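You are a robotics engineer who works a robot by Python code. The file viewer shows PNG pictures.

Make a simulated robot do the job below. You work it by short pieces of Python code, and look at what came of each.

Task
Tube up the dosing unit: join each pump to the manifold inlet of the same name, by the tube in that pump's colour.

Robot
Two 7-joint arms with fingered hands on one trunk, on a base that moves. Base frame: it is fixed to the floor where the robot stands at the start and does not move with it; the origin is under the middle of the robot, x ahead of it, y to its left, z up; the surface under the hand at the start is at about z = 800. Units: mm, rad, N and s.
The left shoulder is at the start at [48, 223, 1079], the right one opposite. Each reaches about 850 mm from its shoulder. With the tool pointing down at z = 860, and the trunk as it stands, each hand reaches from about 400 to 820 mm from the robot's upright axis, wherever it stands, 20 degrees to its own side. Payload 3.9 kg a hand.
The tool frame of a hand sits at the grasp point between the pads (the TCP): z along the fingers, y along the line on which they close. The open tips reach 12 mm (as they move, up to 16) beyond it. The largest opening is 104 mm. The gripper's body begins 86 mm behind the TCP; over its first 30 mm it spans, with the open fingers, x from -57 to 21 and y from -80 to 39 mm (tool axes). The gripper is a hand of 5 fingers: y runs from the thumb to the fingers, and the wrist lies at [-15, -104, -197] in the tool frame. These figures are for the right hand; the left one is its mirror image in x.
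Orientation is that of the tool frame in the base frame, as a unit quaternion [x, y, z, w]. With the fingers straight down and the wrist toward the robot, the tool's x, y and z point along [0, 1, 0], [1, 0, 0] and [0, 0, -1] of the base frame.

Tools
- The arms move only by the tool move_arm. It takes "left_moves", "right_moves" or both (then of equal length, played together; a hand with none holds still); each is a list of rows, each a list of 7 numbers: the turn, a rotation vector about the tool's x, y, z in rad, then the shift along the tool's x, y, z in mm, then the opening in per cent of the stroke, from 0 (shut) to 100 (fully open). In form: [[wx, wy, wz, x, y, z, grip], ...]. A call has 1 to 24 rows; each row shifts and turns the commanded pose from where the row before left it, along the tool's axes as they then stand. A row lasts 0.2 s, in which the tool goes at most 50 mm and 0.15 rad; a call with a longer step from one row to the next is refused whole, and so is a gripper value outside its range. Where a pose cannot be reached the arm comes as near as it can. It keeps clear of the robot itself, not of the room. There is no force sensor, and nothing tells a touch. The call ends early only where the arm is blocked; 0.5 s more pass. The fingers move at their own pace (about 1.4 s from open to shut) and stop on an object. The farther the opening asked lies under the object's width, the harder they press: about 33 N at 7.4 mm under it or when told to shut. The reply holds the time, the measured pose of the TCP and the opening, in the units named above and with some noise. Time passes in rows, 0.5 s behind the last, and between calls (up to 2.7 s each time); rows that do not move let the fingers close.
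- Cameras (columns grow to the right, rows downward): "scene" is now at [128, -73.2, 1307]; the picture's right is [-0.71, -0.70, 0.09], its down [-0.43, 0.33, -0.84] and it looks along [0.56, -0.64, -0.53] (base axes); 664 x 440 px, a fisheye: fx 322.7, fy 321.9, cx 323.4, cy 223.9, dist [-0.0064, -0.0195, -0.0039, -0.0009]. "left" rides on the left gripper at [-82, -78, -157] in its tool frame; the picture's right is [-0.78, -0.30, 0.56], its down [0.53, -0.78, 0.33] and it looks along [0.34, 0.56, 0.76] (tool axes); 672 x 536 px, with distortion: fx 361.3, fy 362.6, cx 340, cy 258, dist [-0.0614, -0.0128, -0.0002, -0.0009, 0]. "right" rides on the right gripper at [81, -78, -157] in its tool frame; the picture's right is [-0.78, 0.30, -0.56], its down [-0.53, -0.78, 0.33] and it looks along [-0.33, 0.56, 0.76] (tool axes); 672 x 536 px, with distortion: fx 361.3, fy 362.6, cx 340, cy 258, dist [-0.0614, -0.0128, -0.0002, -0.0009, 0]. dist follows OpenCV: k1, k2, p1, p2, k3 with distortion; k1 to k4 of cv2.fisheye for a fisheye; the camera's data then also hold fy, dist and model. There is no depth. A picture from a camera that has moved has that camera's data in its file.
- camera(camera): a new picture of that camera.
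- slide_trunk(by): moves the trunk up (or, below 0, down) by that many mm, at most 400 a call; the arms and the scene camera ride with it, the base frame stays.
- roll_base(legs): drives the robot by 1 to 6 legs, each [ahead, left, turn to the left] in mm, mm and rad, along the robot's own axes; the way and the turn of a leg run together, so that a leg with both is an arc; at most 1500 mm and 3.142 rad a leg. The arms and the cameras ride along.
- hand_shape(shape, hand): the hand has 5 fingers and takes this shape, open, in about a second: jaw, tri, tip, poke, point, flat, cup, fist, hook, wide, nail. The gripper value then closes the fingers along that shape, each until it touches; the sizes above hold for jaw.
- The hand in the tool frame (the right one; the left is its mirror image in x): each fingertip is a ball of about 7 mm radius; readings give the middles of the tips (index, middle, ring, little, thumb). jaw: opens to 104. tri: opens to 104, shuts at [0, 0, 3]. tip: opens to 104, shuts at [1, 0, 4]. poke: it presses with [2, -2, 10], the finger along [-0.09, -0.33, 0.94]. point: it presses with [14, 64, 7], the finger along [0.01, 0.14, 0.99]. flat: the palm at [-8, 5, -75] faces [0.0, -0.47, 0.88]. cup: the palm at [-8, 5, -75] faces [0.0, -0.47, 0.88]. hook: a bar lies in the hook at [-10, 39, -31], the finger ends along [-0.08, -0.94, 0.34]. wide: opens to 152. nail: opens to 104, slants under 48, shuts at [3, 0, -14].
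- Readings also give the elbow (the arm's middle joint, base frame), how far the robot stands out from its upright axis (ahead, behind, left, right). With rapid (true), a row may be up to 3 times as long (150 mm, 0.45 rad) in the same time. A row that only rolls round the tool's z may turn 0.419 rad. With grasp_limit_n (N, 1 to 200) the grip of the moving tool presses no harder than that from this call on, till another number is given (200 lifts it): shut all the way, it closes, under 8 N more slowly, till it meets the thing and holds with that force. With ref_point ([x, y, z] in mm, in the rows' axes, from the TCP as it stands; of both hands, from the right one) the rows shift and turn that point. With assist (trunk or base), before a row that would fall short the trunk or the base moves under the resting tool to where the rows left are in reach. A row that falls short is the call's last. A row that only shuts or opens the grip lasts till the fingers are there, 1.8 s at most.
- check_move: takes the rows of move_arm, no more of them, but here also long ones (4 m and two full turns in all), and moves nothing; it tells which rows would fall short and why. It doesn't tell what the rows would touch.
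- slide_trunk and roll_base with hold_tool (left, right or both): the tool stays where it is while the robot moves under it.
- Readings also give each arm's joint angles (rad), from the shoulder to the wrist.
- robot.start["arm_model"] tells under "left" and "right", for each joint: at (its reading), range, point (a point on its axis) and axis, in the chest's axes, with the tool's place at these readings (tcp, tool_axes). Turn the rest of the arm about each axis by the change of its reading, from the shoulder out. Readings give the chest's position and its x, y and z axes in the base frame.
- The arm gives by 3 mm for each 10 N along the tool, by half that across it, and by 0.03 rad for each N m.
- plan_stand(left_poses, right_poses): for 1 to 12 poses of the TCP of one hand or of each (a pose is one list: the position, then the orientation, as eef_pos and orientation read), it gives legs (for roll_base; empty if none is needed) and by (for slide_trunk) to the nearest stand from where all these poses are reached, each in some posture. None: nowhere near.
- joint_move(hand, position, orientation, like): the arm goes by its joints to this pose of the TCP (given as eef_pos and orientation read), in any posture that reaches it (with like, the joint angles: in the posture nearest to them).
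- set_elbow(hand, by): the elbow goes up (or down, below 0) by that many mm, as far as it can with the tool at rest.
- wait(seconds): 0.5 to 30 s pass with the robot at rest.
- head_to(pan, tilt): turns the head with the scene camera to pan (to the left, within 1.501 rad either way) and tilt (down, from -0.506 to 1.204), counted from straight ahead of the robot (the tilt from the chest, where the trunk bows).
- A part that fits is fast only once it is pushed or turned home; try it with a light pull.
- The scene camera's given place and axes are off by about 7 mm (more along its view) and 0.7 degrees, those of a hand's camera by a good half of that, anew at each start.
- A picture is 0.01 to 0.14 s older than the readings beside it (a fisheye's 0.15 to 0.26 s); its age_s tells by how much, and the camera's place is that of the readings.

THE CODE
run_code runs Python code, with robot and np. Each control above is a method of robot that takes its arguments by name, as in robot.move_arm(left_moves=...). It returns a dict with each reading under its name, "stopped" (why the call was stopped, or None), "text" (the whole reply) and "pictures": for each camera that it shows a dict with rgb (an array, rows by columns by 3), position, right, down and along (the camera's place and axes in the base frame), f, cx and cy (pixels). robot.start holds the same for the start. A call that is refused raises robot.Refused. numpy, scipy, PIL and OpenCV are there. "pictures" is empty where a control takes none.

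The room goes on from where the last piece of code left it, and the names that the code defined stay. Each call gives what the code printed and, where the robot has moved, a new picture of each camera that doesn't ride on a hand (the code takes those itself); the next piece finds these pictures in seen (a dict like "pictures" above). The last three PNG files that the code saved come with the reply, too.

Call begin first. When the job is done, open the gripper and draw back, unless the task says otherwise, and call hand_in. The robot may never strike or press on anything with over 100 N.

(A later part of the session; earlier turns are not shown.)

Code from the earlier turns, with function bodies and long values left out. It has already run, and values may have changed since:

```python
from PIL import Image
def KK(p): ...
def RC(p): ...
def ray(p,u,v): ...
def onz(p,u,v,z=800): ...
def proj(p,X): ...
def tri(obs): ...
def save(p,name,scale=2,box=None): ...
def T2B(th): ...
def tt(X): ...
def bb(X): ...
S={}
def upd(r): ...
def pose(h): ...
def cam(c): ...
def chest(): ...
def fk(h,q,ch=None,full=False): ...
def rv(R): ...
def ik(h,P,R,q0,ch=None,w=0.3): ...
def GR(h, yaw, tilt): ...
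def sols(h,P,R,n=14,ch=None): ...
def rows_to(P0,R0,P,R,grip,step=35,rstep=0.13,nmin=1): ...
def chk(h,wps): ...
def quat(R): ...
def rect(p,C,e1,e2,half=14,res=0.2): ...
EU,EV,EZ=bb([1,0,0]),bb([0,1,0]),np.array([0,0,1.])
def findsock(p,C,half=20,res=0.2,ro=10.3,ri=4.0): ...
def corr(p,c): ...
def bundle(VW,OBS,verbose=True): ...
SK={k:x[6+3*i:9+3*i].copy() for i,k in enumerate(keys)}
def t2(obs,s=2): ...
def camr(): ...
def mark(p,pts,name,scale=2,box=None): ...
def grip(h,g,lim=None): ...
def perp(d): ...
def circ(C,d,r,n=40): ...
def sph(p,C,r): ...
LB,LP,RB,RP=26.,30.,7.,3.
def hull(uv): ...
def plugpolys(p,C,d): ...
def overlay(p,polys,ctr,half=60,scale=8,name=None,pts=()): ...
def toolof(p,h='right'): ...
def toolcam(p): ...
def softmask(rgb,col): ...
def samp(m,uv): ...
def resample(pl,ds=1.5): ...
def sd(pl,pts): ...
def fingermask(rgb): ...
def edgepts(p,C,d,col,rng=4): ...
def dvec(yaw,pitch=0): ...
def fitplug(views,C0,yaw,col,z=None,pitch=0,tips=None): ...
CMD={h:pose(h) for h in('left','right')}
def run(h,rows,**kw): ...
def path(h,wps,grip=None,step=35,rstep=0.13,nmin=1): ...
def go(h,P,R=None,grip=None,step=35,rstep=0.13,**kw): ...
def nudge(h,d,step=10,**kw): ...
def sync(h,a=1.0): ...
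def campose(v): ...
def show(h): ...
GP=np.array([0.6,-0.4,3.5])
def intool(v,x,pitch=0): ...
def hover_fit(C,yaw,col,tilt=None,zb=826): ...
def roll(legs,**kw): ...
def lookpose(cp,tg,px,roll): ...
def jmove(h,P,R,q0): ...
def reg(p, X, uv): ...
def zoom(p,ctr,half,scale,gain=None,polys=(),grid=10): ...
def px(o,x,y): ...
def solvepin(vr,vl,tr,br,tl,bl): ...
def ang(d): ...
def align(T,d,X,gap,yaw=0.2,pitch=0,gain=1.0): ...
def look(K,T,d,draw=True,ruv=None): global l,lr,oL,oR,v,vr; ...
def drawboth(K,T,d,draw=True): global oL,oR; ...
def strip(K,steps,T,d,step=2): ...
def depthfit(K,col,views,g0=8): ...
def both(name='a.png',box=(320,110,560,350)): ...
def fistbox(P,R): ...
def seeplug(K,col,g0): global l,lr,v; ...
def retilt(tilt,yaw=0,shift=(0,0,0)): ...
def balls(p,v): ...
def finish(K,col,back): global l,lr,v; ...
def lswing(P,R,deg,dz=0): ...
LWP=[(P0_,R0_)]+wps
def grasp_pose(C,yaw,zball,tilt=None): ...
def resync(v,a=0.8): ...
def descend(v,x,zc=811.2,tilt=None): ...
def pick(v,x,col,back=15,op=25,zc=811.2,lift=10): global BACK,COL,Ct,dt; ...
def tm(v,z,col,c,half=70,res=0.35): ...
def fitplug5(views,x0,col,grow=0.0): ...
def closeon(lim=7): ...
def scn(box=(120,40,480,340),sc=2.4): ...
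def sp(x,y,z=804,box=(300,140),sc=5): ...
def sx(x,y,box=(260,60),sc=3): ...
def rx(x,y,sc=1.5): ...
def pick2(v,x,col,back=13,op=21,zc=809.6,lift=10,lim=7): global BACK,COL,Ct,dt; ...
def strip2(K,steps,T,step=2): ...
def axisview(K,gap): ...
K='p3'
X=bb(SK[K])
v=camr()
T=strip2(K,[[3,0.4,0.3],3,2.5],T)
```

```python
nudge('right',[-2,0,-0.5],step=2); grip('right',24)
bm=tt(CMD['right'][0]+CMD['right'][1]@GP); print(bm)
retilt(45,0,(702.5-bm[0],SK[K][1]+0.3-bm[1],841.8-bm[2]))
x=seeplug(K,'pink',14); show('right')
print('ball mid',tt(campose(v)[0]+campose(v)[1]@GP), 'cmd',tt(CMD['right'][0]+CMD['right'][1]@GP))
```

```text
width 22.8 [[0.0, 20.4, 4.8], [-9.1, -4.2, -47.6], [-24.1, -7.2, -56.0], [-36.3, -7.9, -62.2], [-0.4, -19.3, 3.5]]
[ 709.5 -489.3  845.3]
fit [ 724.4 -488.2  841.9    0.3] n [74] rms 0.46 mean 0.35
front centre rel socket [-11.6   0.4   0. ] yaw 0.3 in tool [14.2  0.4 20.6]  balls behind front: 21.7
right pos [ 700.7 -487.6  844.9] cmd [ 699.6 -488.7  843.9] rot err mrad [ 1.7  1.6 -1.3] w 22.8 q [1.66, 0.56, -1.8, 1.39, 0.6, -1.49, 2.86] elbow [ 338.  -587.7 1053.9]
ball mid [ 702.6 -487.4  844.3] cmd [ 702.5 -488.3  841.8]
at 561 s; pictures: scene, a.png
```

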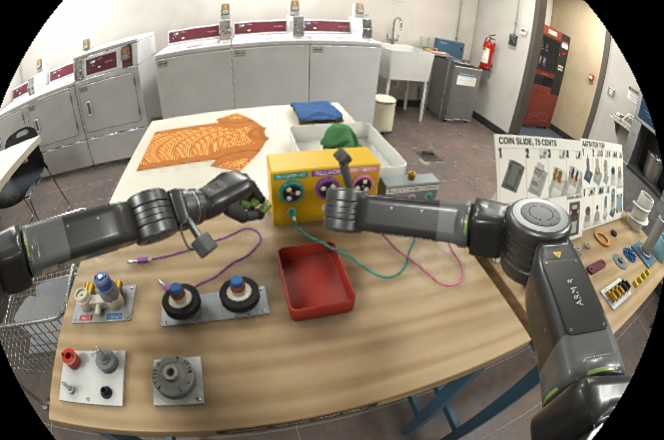

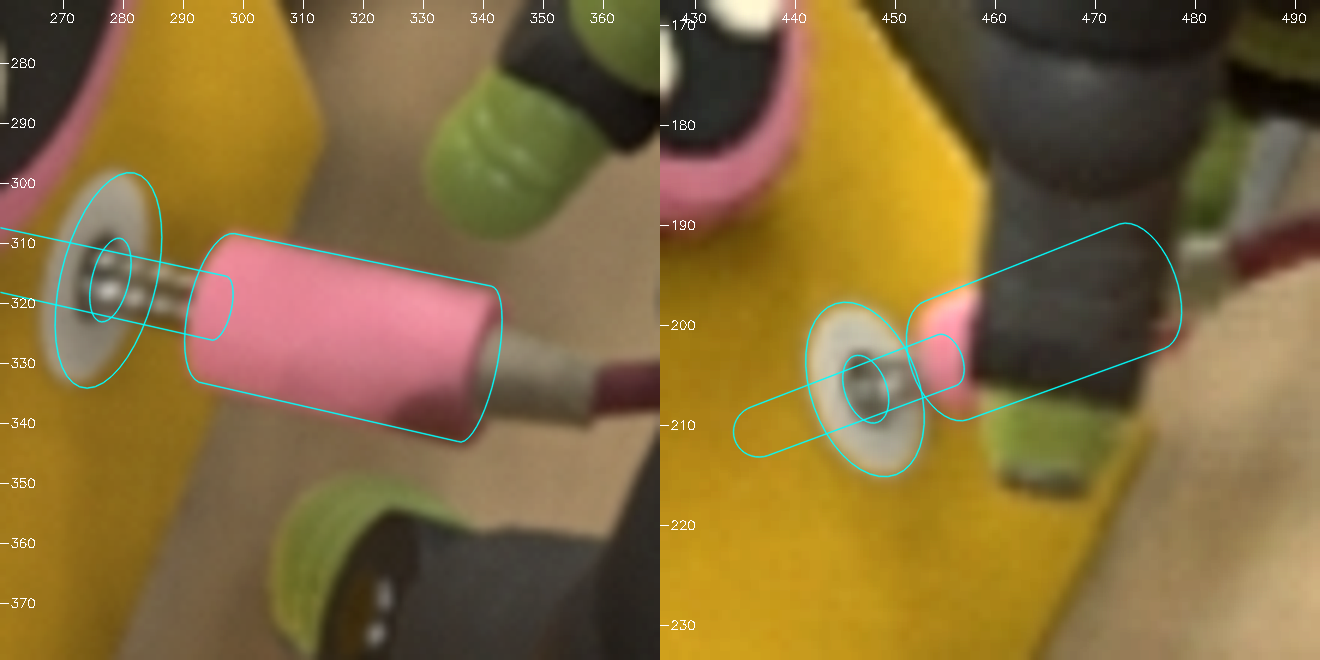

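```python
nudge('right',[1.5,-0.3,-0.7],step=2)
grip('right',0,30); upd(robot.wait(seconds=0.5))
T=X+(17-RP)*EU
T=strip2(K,[0,5,[5,0.6,0]],T)
```

```text
width 6.5 [[1.6, 9.7, 4.4], [-9.3, -3.0, -50.0], [-24.9, -7.1, -58.6], [-36.0, -7.8, -64.8], [0.6, -11.9, 3.3]]
depth cmd 17.0 tcp [ 700.6 -488.7  844.5] [ 701.1 -489.1  843.7] cmd [ 701.1 -489.   843.2] [1.6 9.7 4.4] [  1.  -10.8   2.8]
depth cmd 22.0 tcp [ 704.1 -489.6  843.5] [ 703.4 -488.9  844.6] cmd [ 706.1 -489.   843.2] [ 1.2 11.4  4. ] [ -1.3 -11.    2.4]
depth cmd 27.0 tcp [ 705.7 -489.1  844.8] [ 707.  -489.3  843.7] cmd [ 711.1 -488.4  843.2] [ 1.2 11.4  4. ] [ -1.3 -11.    2.4]
at 565 s; pictures: scene, a.png
```

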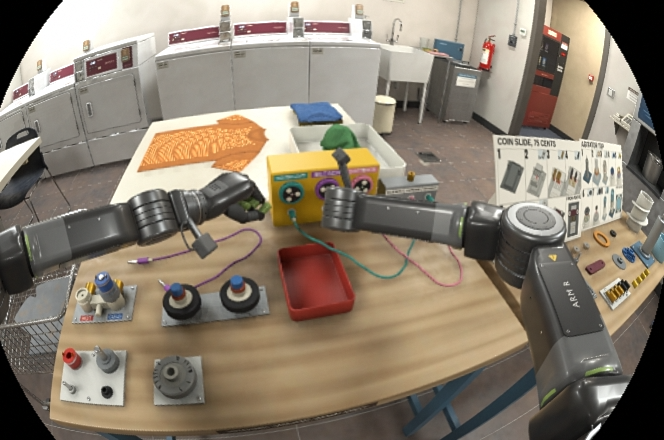

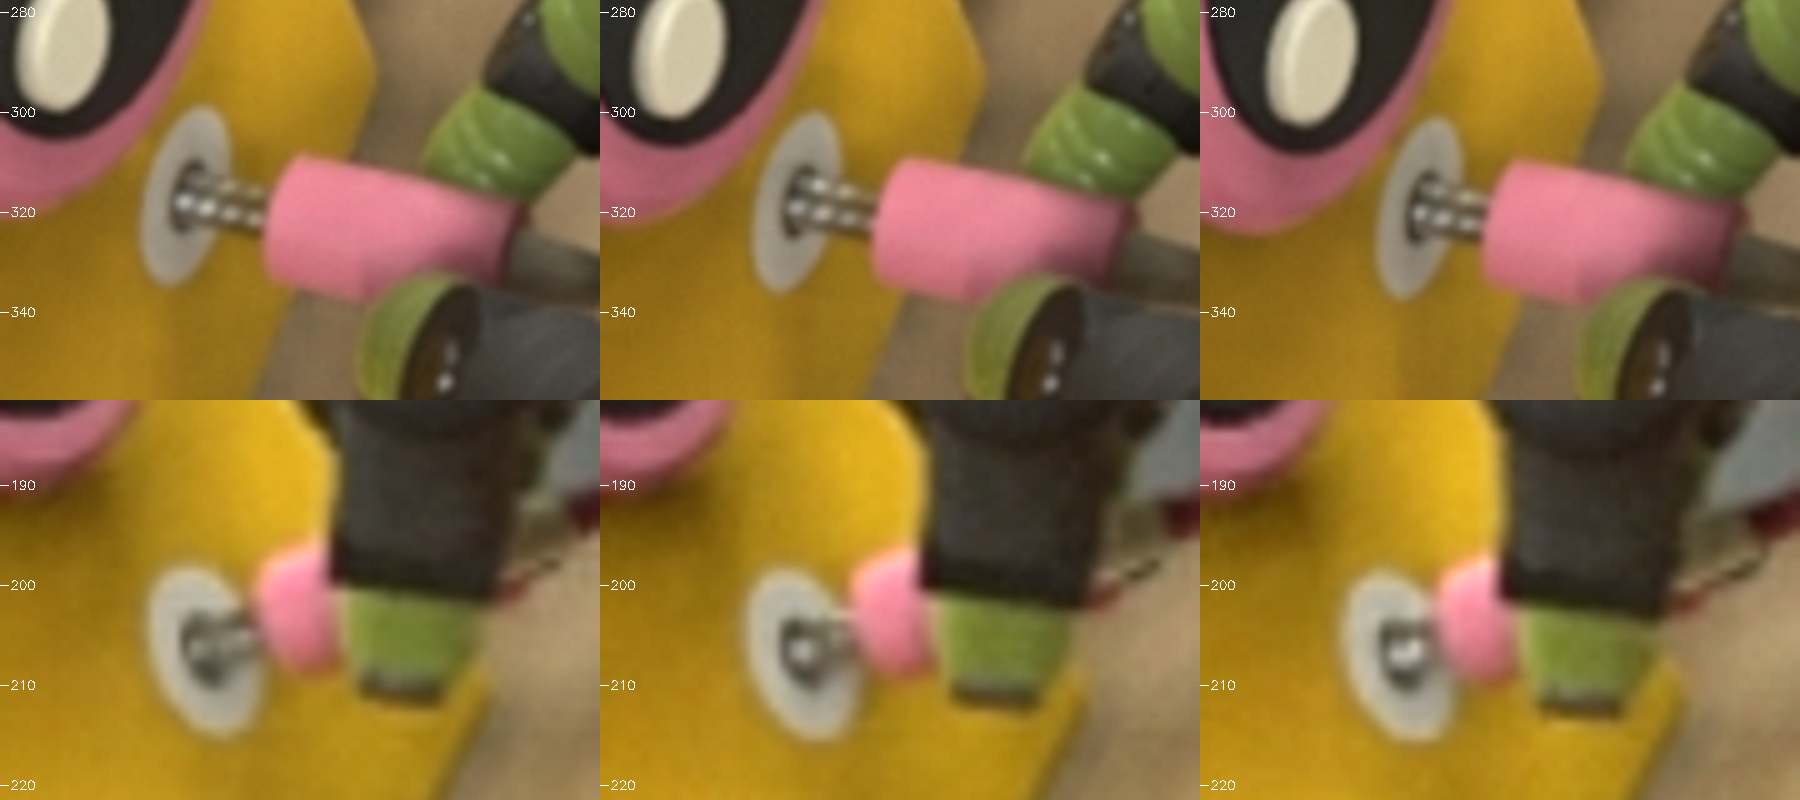

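```python
T=strip2(K,[[4,0.5,0],4,4],T)
```

```text
depth cmd 31.0 tcp [ 711.8 -488.8  844.8] [ 711.9 -487.6  844.5] cmd [ 715.1 -487.9  843.2] [ 1.2 11.4  4. ] [ -1.3 -11.    2.4]
depth cmd 35.0 tcp [ 713.9 -489.3  844.3] [ 714.8 -487.9  842.9] cmd [ 719.1 -487.9  843.2] [ 1.2 11.4  4. ] [  0.  -11.3   1.8]
depth cmd 39.0 tcp [ 716.6 -488.5  843.6] [ 716.7 -487.7  842.8] cmd [ 723.1 -487.9  843.2] [ 1.2 11.4  4. ] [  0.  -11.3   1.8]
at 567 s; pictures: scene, a.png
```

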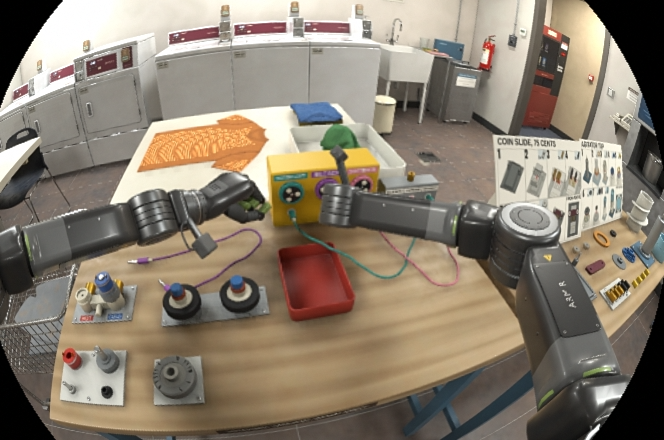

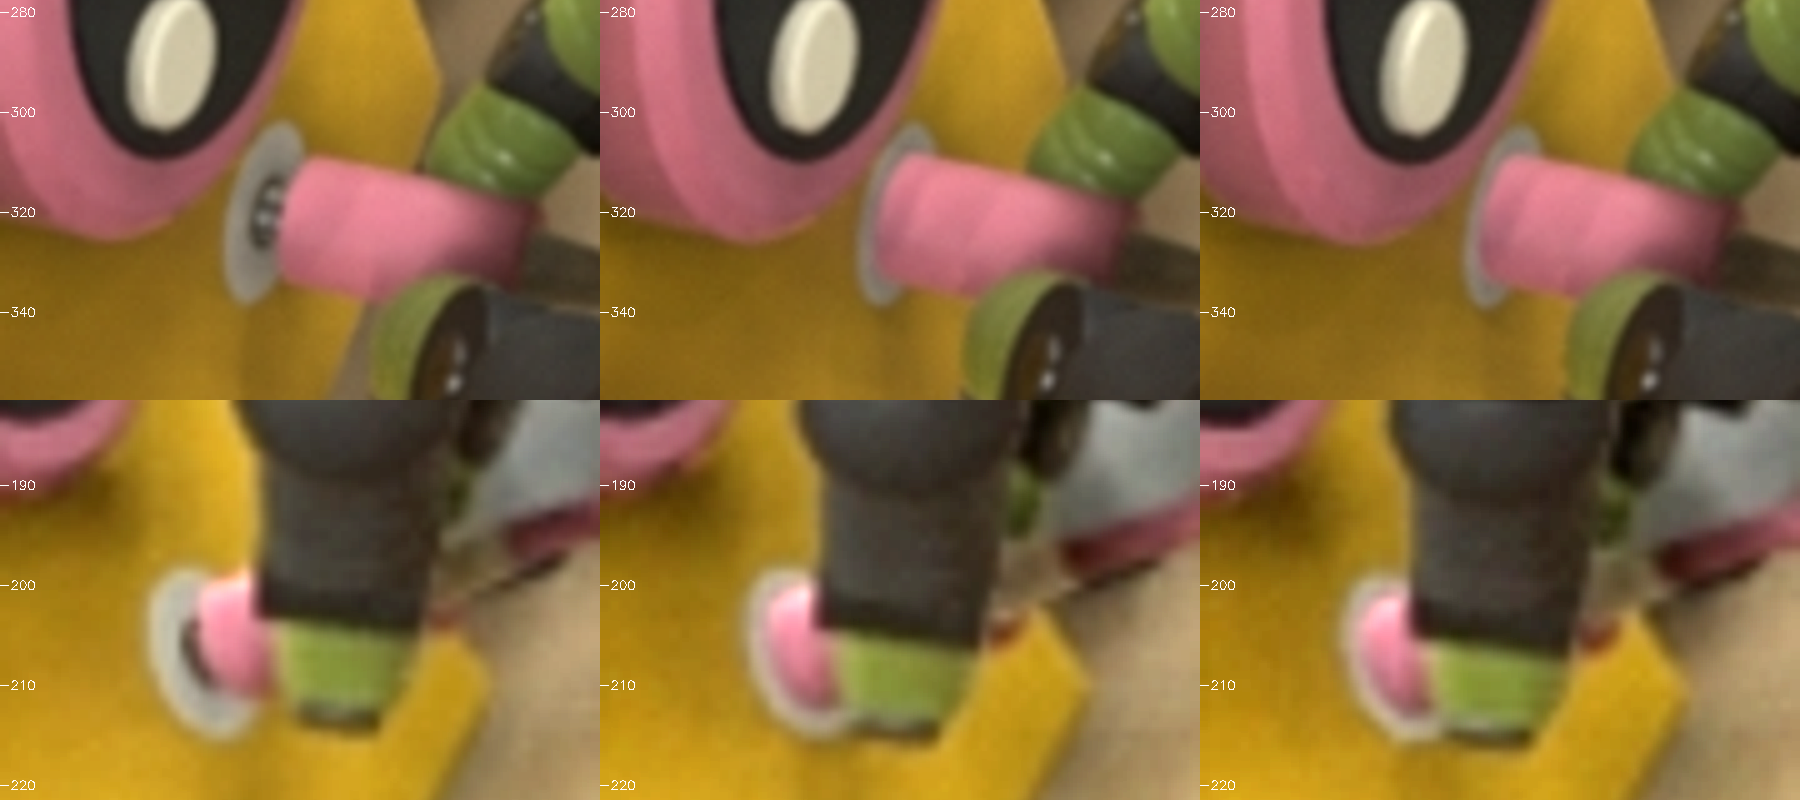

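```python
T=strip2(K,[3],T)
finish(K,'pink',12)
```

```text
depth cmd 42.0 tcp [ 716.7 -488.   846.1] [ 718.1 -488.3  844.6] cmd [ 726.1 -487.9  843.2] [ 1.2 11.4  4. ] [ -2.2 -11.3   2.5]
right pos [ 714.8 -486.9  844.2] cmd [ 714.1 -487.9  843.2] rot err mrad [-3.   0.3 -1.1] w 4.9 q [1.63, 0.52, -1.75, 1.3, 0.58, -1.47, 2.82] elbow [ 340.1 -575.8 1044.9]
[[1.2, 11.4, 4.0], [-8.6, -2.0, -59.2], [-25.6, -5.1, -64.6], [-37.1, -6.2, -70.3], [-0.2, -11.7, 2.3]]
width 30.3 [[0.5, 22.1, 3.7], [-9.2, -4.6, -47.7], [-25.2, -6.4, -58.1], [-36.4, -7.8, -64.9], [-0.5, -22.1, 3.0]]
at 573 s; pictures: scene, a.png
```

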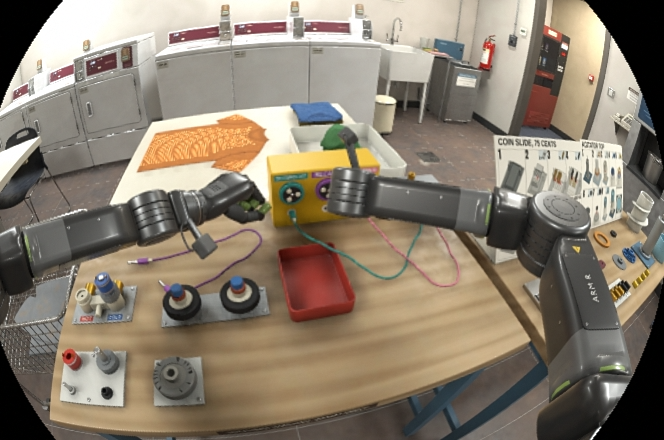

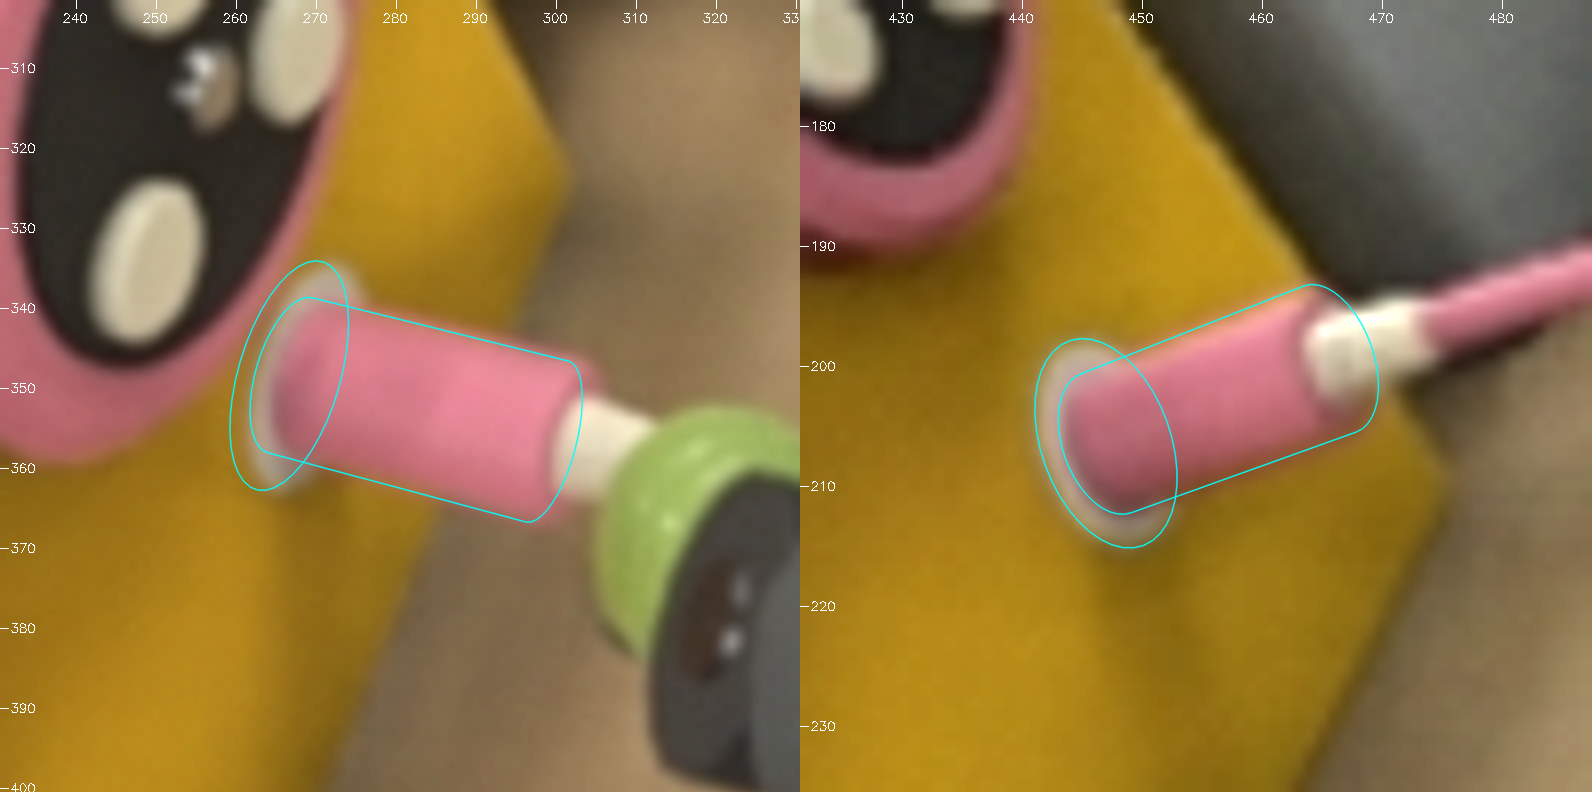

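```python
go('right',bb([600,-470,990]),GR('right',20,30),step=20)
sh=bb([0,43,0]); W=[(CMD['left'][0]+bb([-15,10,90]),CMD['left'][1])]+[(p+sh,r) for p,r in LWP[2:4]]
chk('left',W)
run('left',path('left',W[:2],step=30,rstep=0.12)); l1=cam('left')
run('left',path('left',W[2:],step=30,rstep=0.12)); l2=cam('left'); show('left')
s=cam('scene')
Image.fromarray(np.hstack([rect(p,bb([650,-90,806]),-EV,-EU,220,0.55)[0] for p in (l2,s)])).save('a.png')
```

```text
5 rows: every row is in reach
left fingertips at the last pose, as now bent (base frame): [[678.0, -151.0, 1116.0], [685.0, -137.0, 1116.0], [691.0, -122.0, 1118.0], [695.0, -110.0, 1122.0], [704.0, -186.0, 1098.0]]
left pos [ 724.   101.2 1073.2] cmd [ 729.   104.  1075.3] rot err mrad [-0.5 -4.8 -2.4] w 0.2 q [2.27, 0.88, -2.16, 1.37, -1.71, 0.28, -2.63] elbow [ 241.7  257.2 1185.7]
at 580 s; pictures: scene, a.png
```

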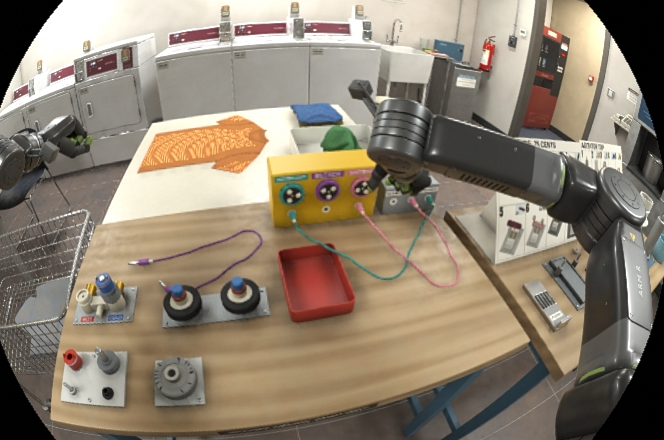

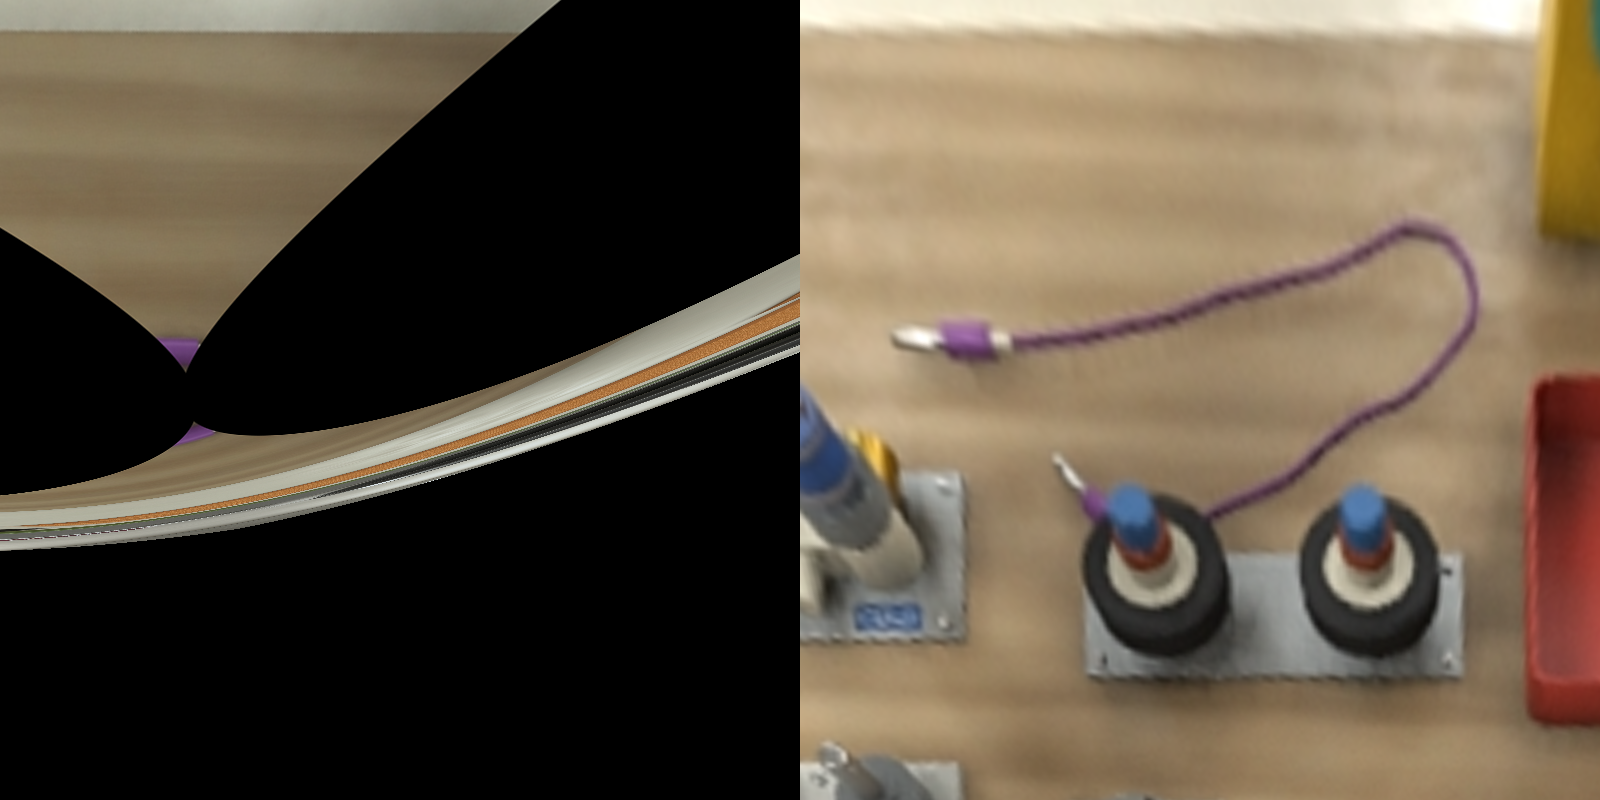

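```python
roll([[0,200,0]])
W=[(bb([640,-130,960]),GR('right',55,25)),(bb([670,-20,920]),GR('right',80,25))]
chk('right',W+[grasp_pose([683,53],88,828)])
run('right',path('right',W,step=25)); show('right'); show('left')
v=camr(); Image.fromarray(rect(v,bb([640,-50,808]),-EV,-EU,150,0.3)[0]).save('a.png')
```

```text
base [ 0.1 -3.9  0. ] -0.365
5 rows: every row is in reach
right fingertips at the last pose, as now bent (base frame): [[675.0, -224.0, 828.0], [639.0, -241.0, 872.0], [629.0, -256.0, 871.0], [623.0, -268.0, 873.0], [634.0, -207.0, 829.0]]
right pos [674.1 -22.6 919.6] cmd [670. -20. 920.] rot err mrad [-6.  -1.6  7. ] w 30.5 q [1.78, 0.38, -1.64, 1.34, 1.13, -0.96, 1.45] elbow [ 356.1 -334.7 1099.5]
left pos [ 724.7  304.3 1072.2] cmd [ 722.4  310.5 1075.3] rot err mrad [-0.7 -8.9  3.3] w 0.2 q [2.27, 0.88, -2.16, 1.37, -1.72, 0.27, -2.63] elbow [ 242.3  458.8 1185. ]
at 585 s; pictures: scene, a.png
```

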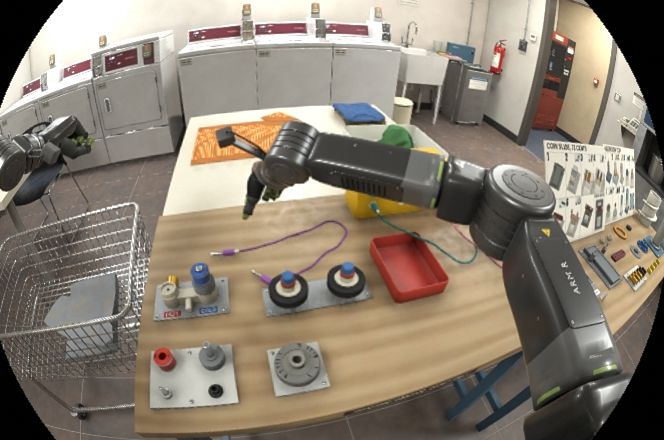

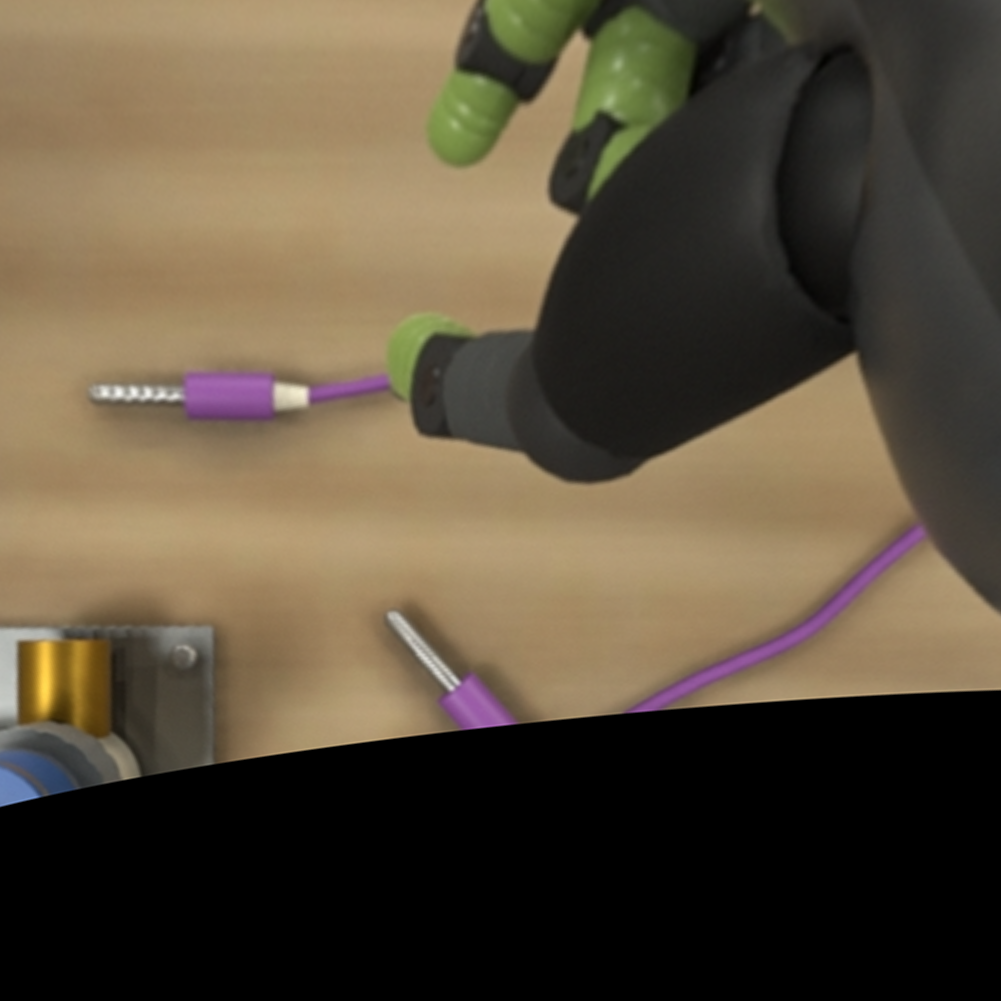

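```python
BACK=13
go('right',bb([672,25,880]),GR('right',89,25),step=20)
v,x=hover_fit([671.5,44.2],89,'purple',zb=830)
pick2(v,x,'purple',zc=810.5,op=22)
```

```text
fit [670.9  45.  808.   88.3] n [51] rms 0.31 mean -0.15
width 20.5 [[-0.3, 15.1, 3.8], [-8.4, -4.2, -46.8], [-25.0, -7.6, -55.6], [-36.3, -8.3, -61.9], [0.1, -16.1, 2.2]]
resync [ 5.6 -3.3  0.6] [-3.9 -2.7  6.3]
fit [670.6  45.  808.   88.7] n [64] rms 0.38 mean -0.22
resync [ 0.1 -1.1 -0.3] [-1.2 -2.9  3.8]
trim [0.6 0.7 0. ]
fit [671.8  43.7 808.   88.8] n [76] rms 0.37 mean -0.15
in tool (array([12.3, -0.3, 11.1]), array([ 0.9, -0. ,  0.4])) cam tcp [671.5  27.8 812.9]
right pos [672.8  29.3 813.6] cmd [671.5  30.2 810.5] rot err mrad [ 0.4 -1.8  0.9] w 23.6 q [1.61, 0.25, -1.7, 1.17, 1.07, -0.74, 1.35] elbow [ 371.3 -291.9 1040.2]
[[-0.4, 17.9, 4.2], [-8.4, -4.2, -46.8], [-24.5, -7.9, -55.0], [-36.3, -8.3, -61.9], [-0.5, -19.0, 3.3]]
width 9.9 [[0.2, 11.1, 4.1], [-8.4, -4.2, -46.8], [-24.5, -7.9, -55.0], [-36.3, -8.3, -61.9], [0.6, -15.6, 3.6]]
8.5 [[2.5, 9.1, 4.1], [-8.7, -3.7, -53.6], [-25.0, -6.7, -61.7], [-35.9, -8.2, -66.6], [1.1, -15.1, 3.0]]
[ 1.4 10.4  5. ] [  1.1 -15.1   3. ] dist 25.6 7.2
at 593 s; pictures: scene, a.png
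```

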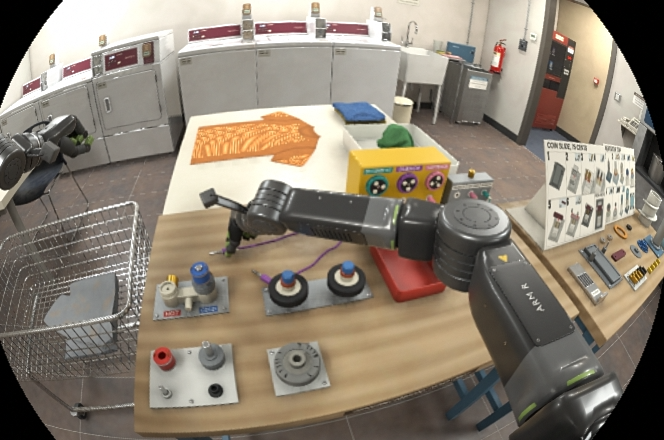

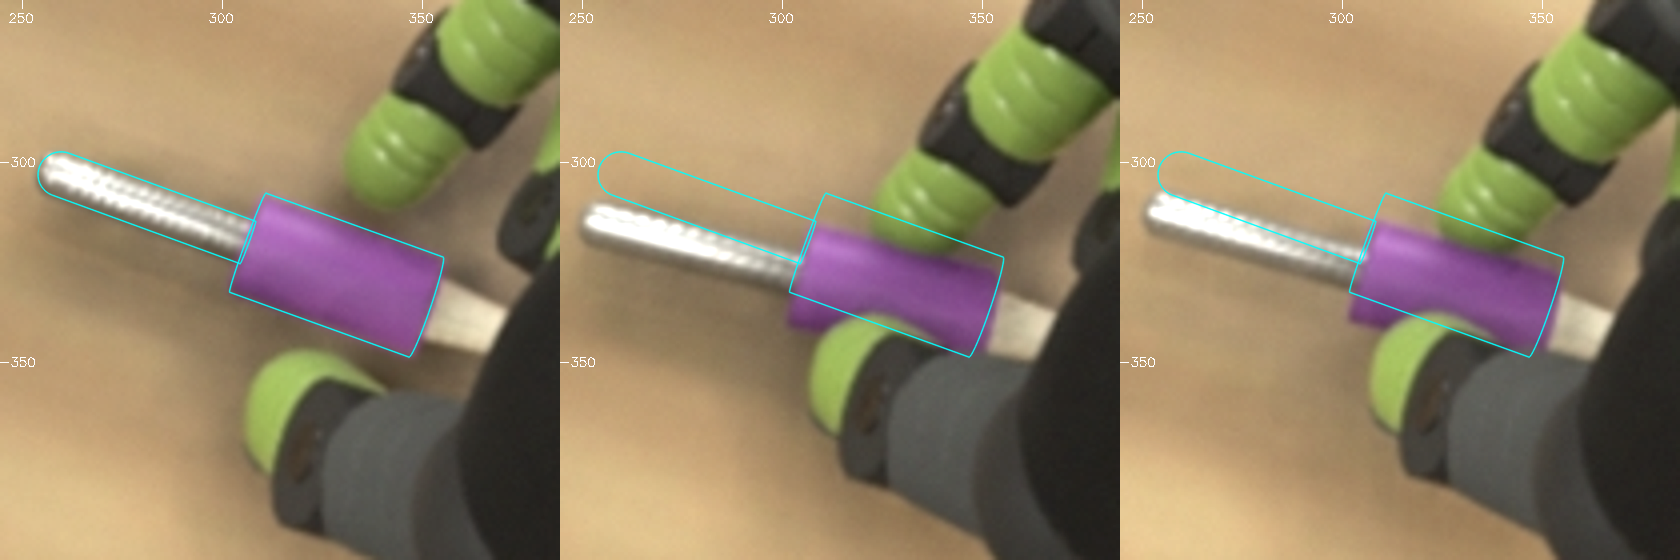

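```python
Ct=np.array([12.5,-2.8,10.5]); dt=np.array([0.906,-0.06,0.423]); dt/=np.linalg.norm(dt)
W=[(bb([675,25,850]),GR('right',85,25)),(bb([705,-30,885]),GR('right',62,25)),(bb([715,-120,930]),GR('right',32,25)),(bb([670,-230,940]),GR('right',8,25))]
chk('right',W)
run('right',path('right',W,step=12,rstep=0.07)); show('right'); print(S['right_fingertips'])
s=cam('scene'); save(s,'s.png',3,box=(180,100,520,360)); v=camr(); save(v,'r.png',1.2)
```

```text
5 rows: every row is in reach
right fingertips at the last pose, as now bent (base frame): [[542.0, -468.0, 936.0], [513.0, -447.0, 987.0], [495.0, -442.0, 986.0], [483.0, -437.0, 985.0], [547.0, -444.0, 938.0]]
right pos [ 670.3 -232.2  940.1] cmd [ 670. -230.  940.] rot err mrad [-0.6 -0.1  1.4] w 7.2 q [1.85, 0.47, -1.69, 1.35, 0.96, -1.7, 2.41] elbow [ 346.6 -357.9 1119.4]
[[1.4, 10.4, 5.0], [-7.5, -3.9, -55.2], [-25.0, -5.2, -62.2], [-37.2, -6.3, -67.1], [1.1, -15.1, 3.0]]
at 600 s; pictures: scene, s.png, r.png
```

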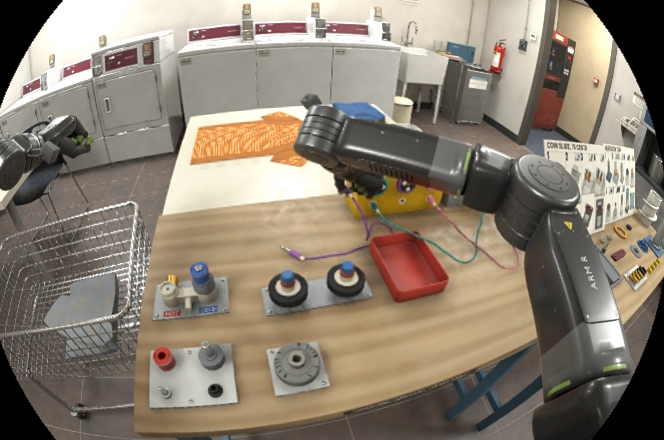

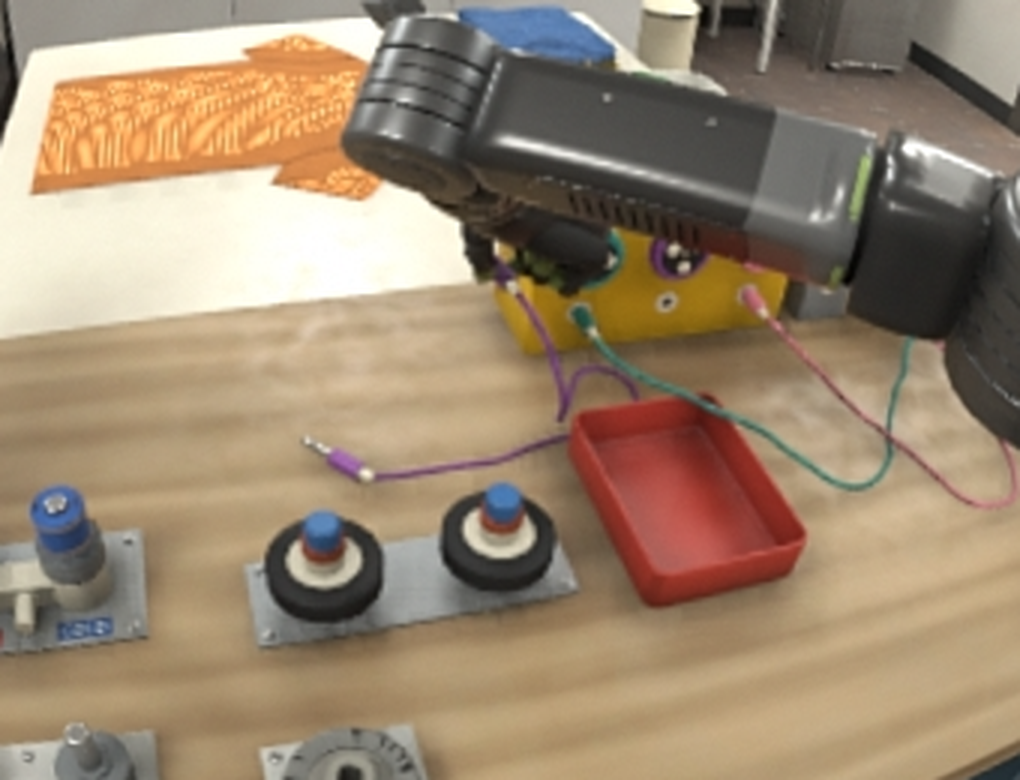

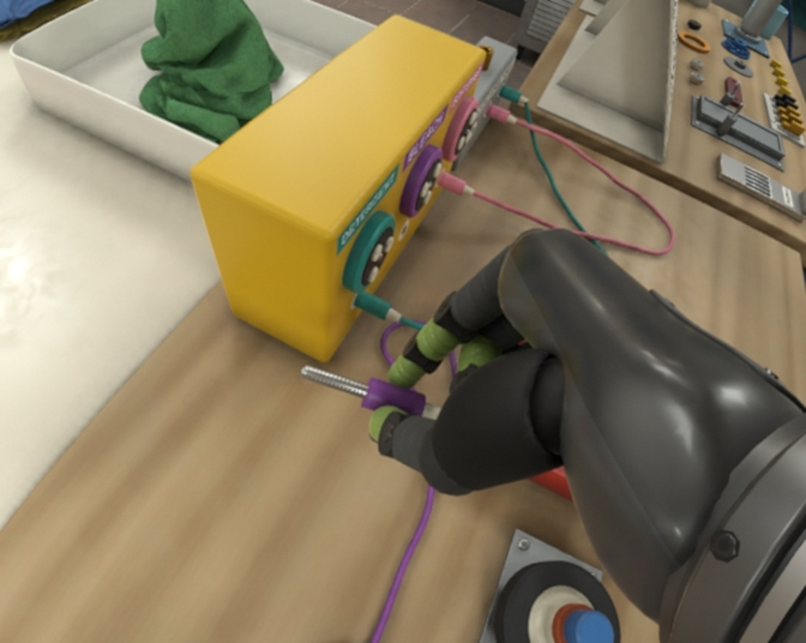

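```python
W=[(bb([675,-200,1000]),GR('right',8,25)),(bb([675,-195,1075]),GR('right',8,25))]
run('right',path('right',W,step=12,rstep=0.07)); show('right'); print(S['right_fingertips'])
s=cam('scene'); save(s,'s.png',3,box=(180,60,520,340)); v=camr(); save(v,'r.png',1.2)
```

```text
right pos [ 674.4 -196.3 1075.2] cmd [ 675. -195. 1075.] rot err mrad [-0.1 -0.  -0.5] w 7.2 q [2.08, 0.31, -1.64, 1.12, 1.09, -1.83, 2.22] elbow [ 345.9 -311.9 1186.4]
[[1.0, 9.1, 5.2], [-7.5, -3.9, -55.2], [-25.0, -5.2, -62.2], [-37.2, -6.3, -67.1], [0.8, -13.9, 3.3]]
at 604 s; pictures: scene, s.png, r.png
```

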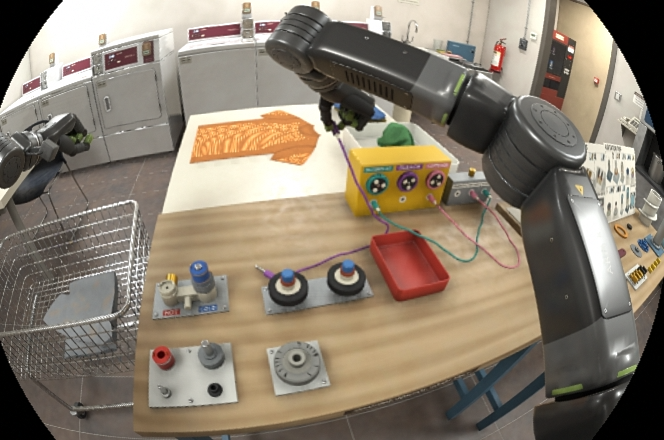

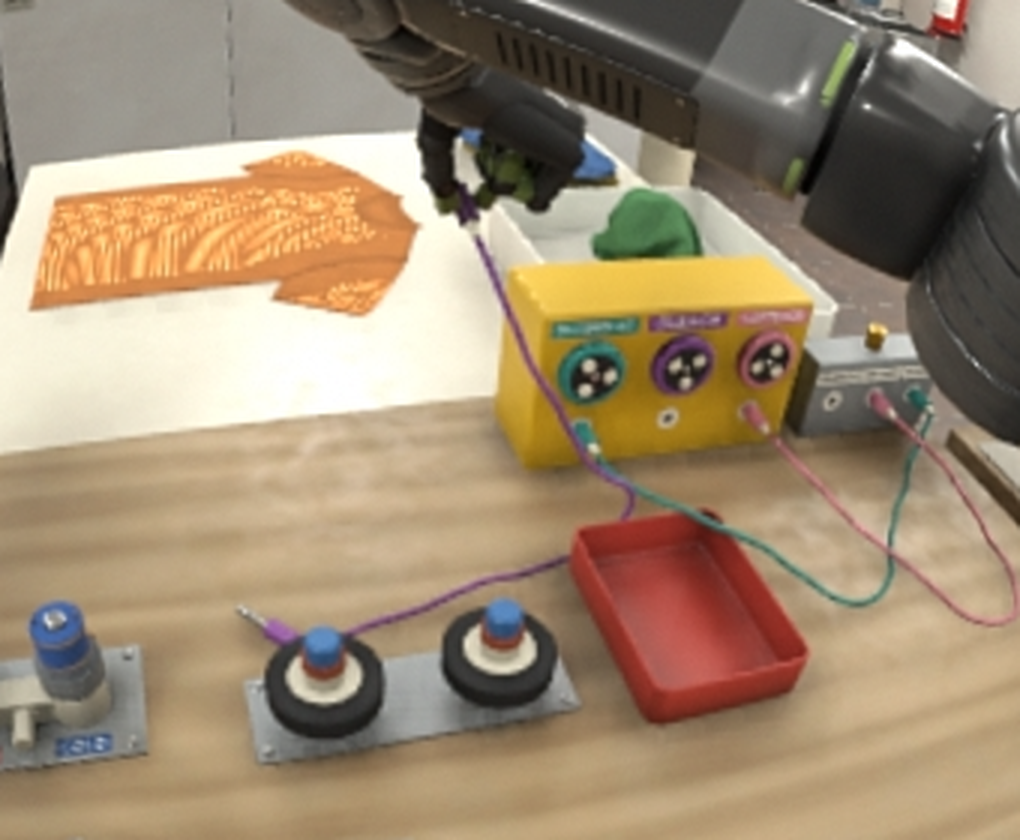

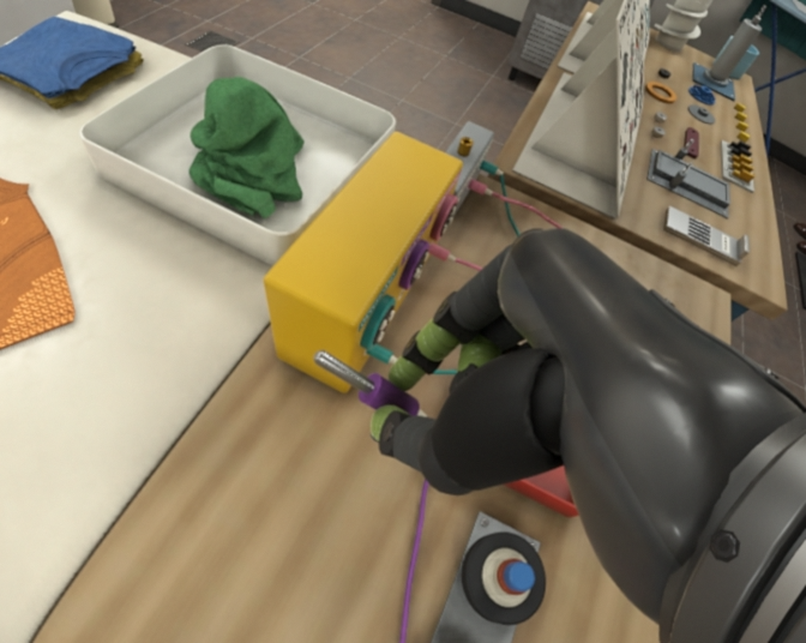

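```python
W=[(bb([660,-165,1135]),GR('right',8,25))]
run('right',path('right',W,step=14,rstep=0.07)); s1=cam('scene')
W=[(bb([615,-250,1140]),GR('right',8,25)),(bb([610,-400,1100]),GR('right',5,25))]
run('right',path('right',W,step=14,rstep=0.07)); show('right'); print(S['right_fingertips'])
s=cam('scene'); box=(200,40,520,340)
Image.fromarray(np.hstack([np.array(Image.fromarray(p['rgb']).crop(box).resize((800,750),Image.BICUBIC)) for p in (s1,s)])).save('s.png'); v=camr(); save(v,'r.png',1.2)
```

```text
right pos [ 609.6 -402.5 1099.7] cmd [ 610. -400. 1100.] rot err mrad [-0.8 -0.6 -1.4] w 7.2 q [2.28, 0.83, -1.84, 1.44, 1.16, -1.73, 2.08] elbow [ 249.7 -457.5 1202.1]
[[0.7, 9.0, 3.8], [-8.2, -4.2, -53.5], [-25.0, -5.2, -62.2], [-37.2, -6.3, -67.1], [0.8, -13.9, 3.3]]
at 612 s; pictures: scene, s.png, r.png
```

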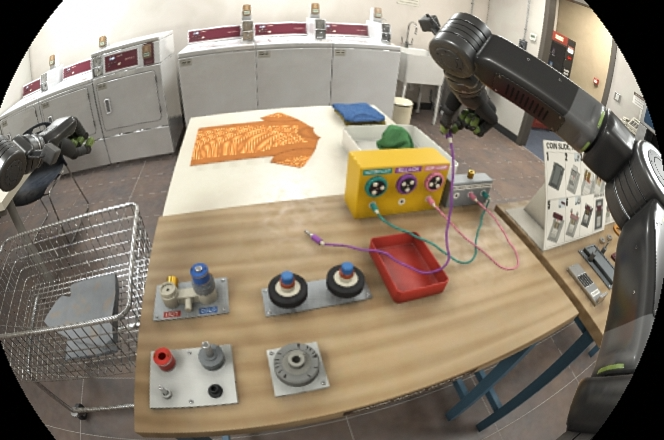

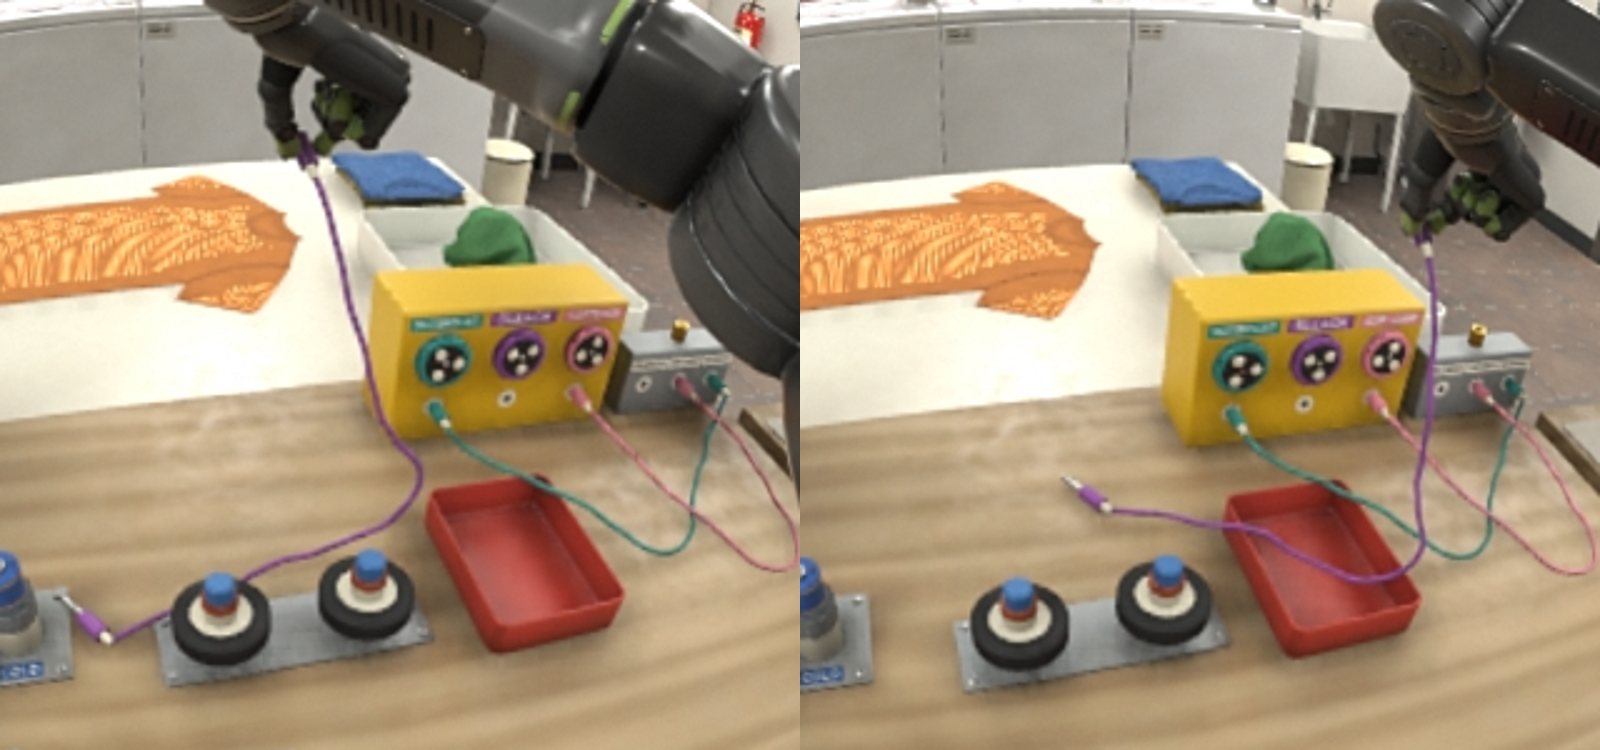

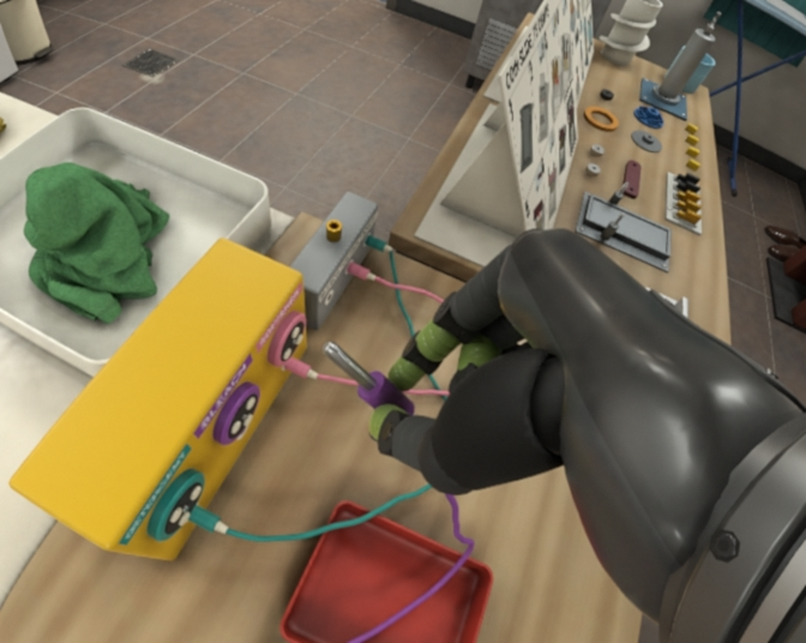

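```python
W=[(bb([630,-480,990]),GR('right',3,25)),(bb([655,-550,885]),GR('right',0,25))]
chk('right',W+[(bb([655,-552,813]),GR('right',0,25))])
run('right',path('right',W,step=12,rstep=0.07)); show('right'); print(S['right_fingertips'])
s=cam('scene'); save(s,'s.png',3.5,box=(280,130,560,330)); v=camr(); save(v,'r.png',1.3)
```

```text
5 rows: every row is in reach
right fingertips at the last pose, as now bent (base frame): [[410.0, -761.0, 810.0], [384.0, -737.0, 858.0], [367.0, -729.0, 858.0], [355.0, -723.0, 858.0], [418.0, -739.0, 811.0]]
right pos [ 654.7 -550.3  884.9] cmd [ 655. -550.  885.] rot err mrad [0.9 2.2 5.3] w 0.3 q [1.89, 0.92, -1.97, 1.14, 1.01, -1.21, 2.12] elbow [ 258.8 -480.1 1107.7]
[[2.5, 3.7, 3.7], [-8.5, -4.0, -53.5], [-25.4, -7.0, -61.0], [-36.3, -7.1, -67.3], [-0.9, -5.9, 2.3]]
at 618 s; pictures: scene, s.png, r.png
```

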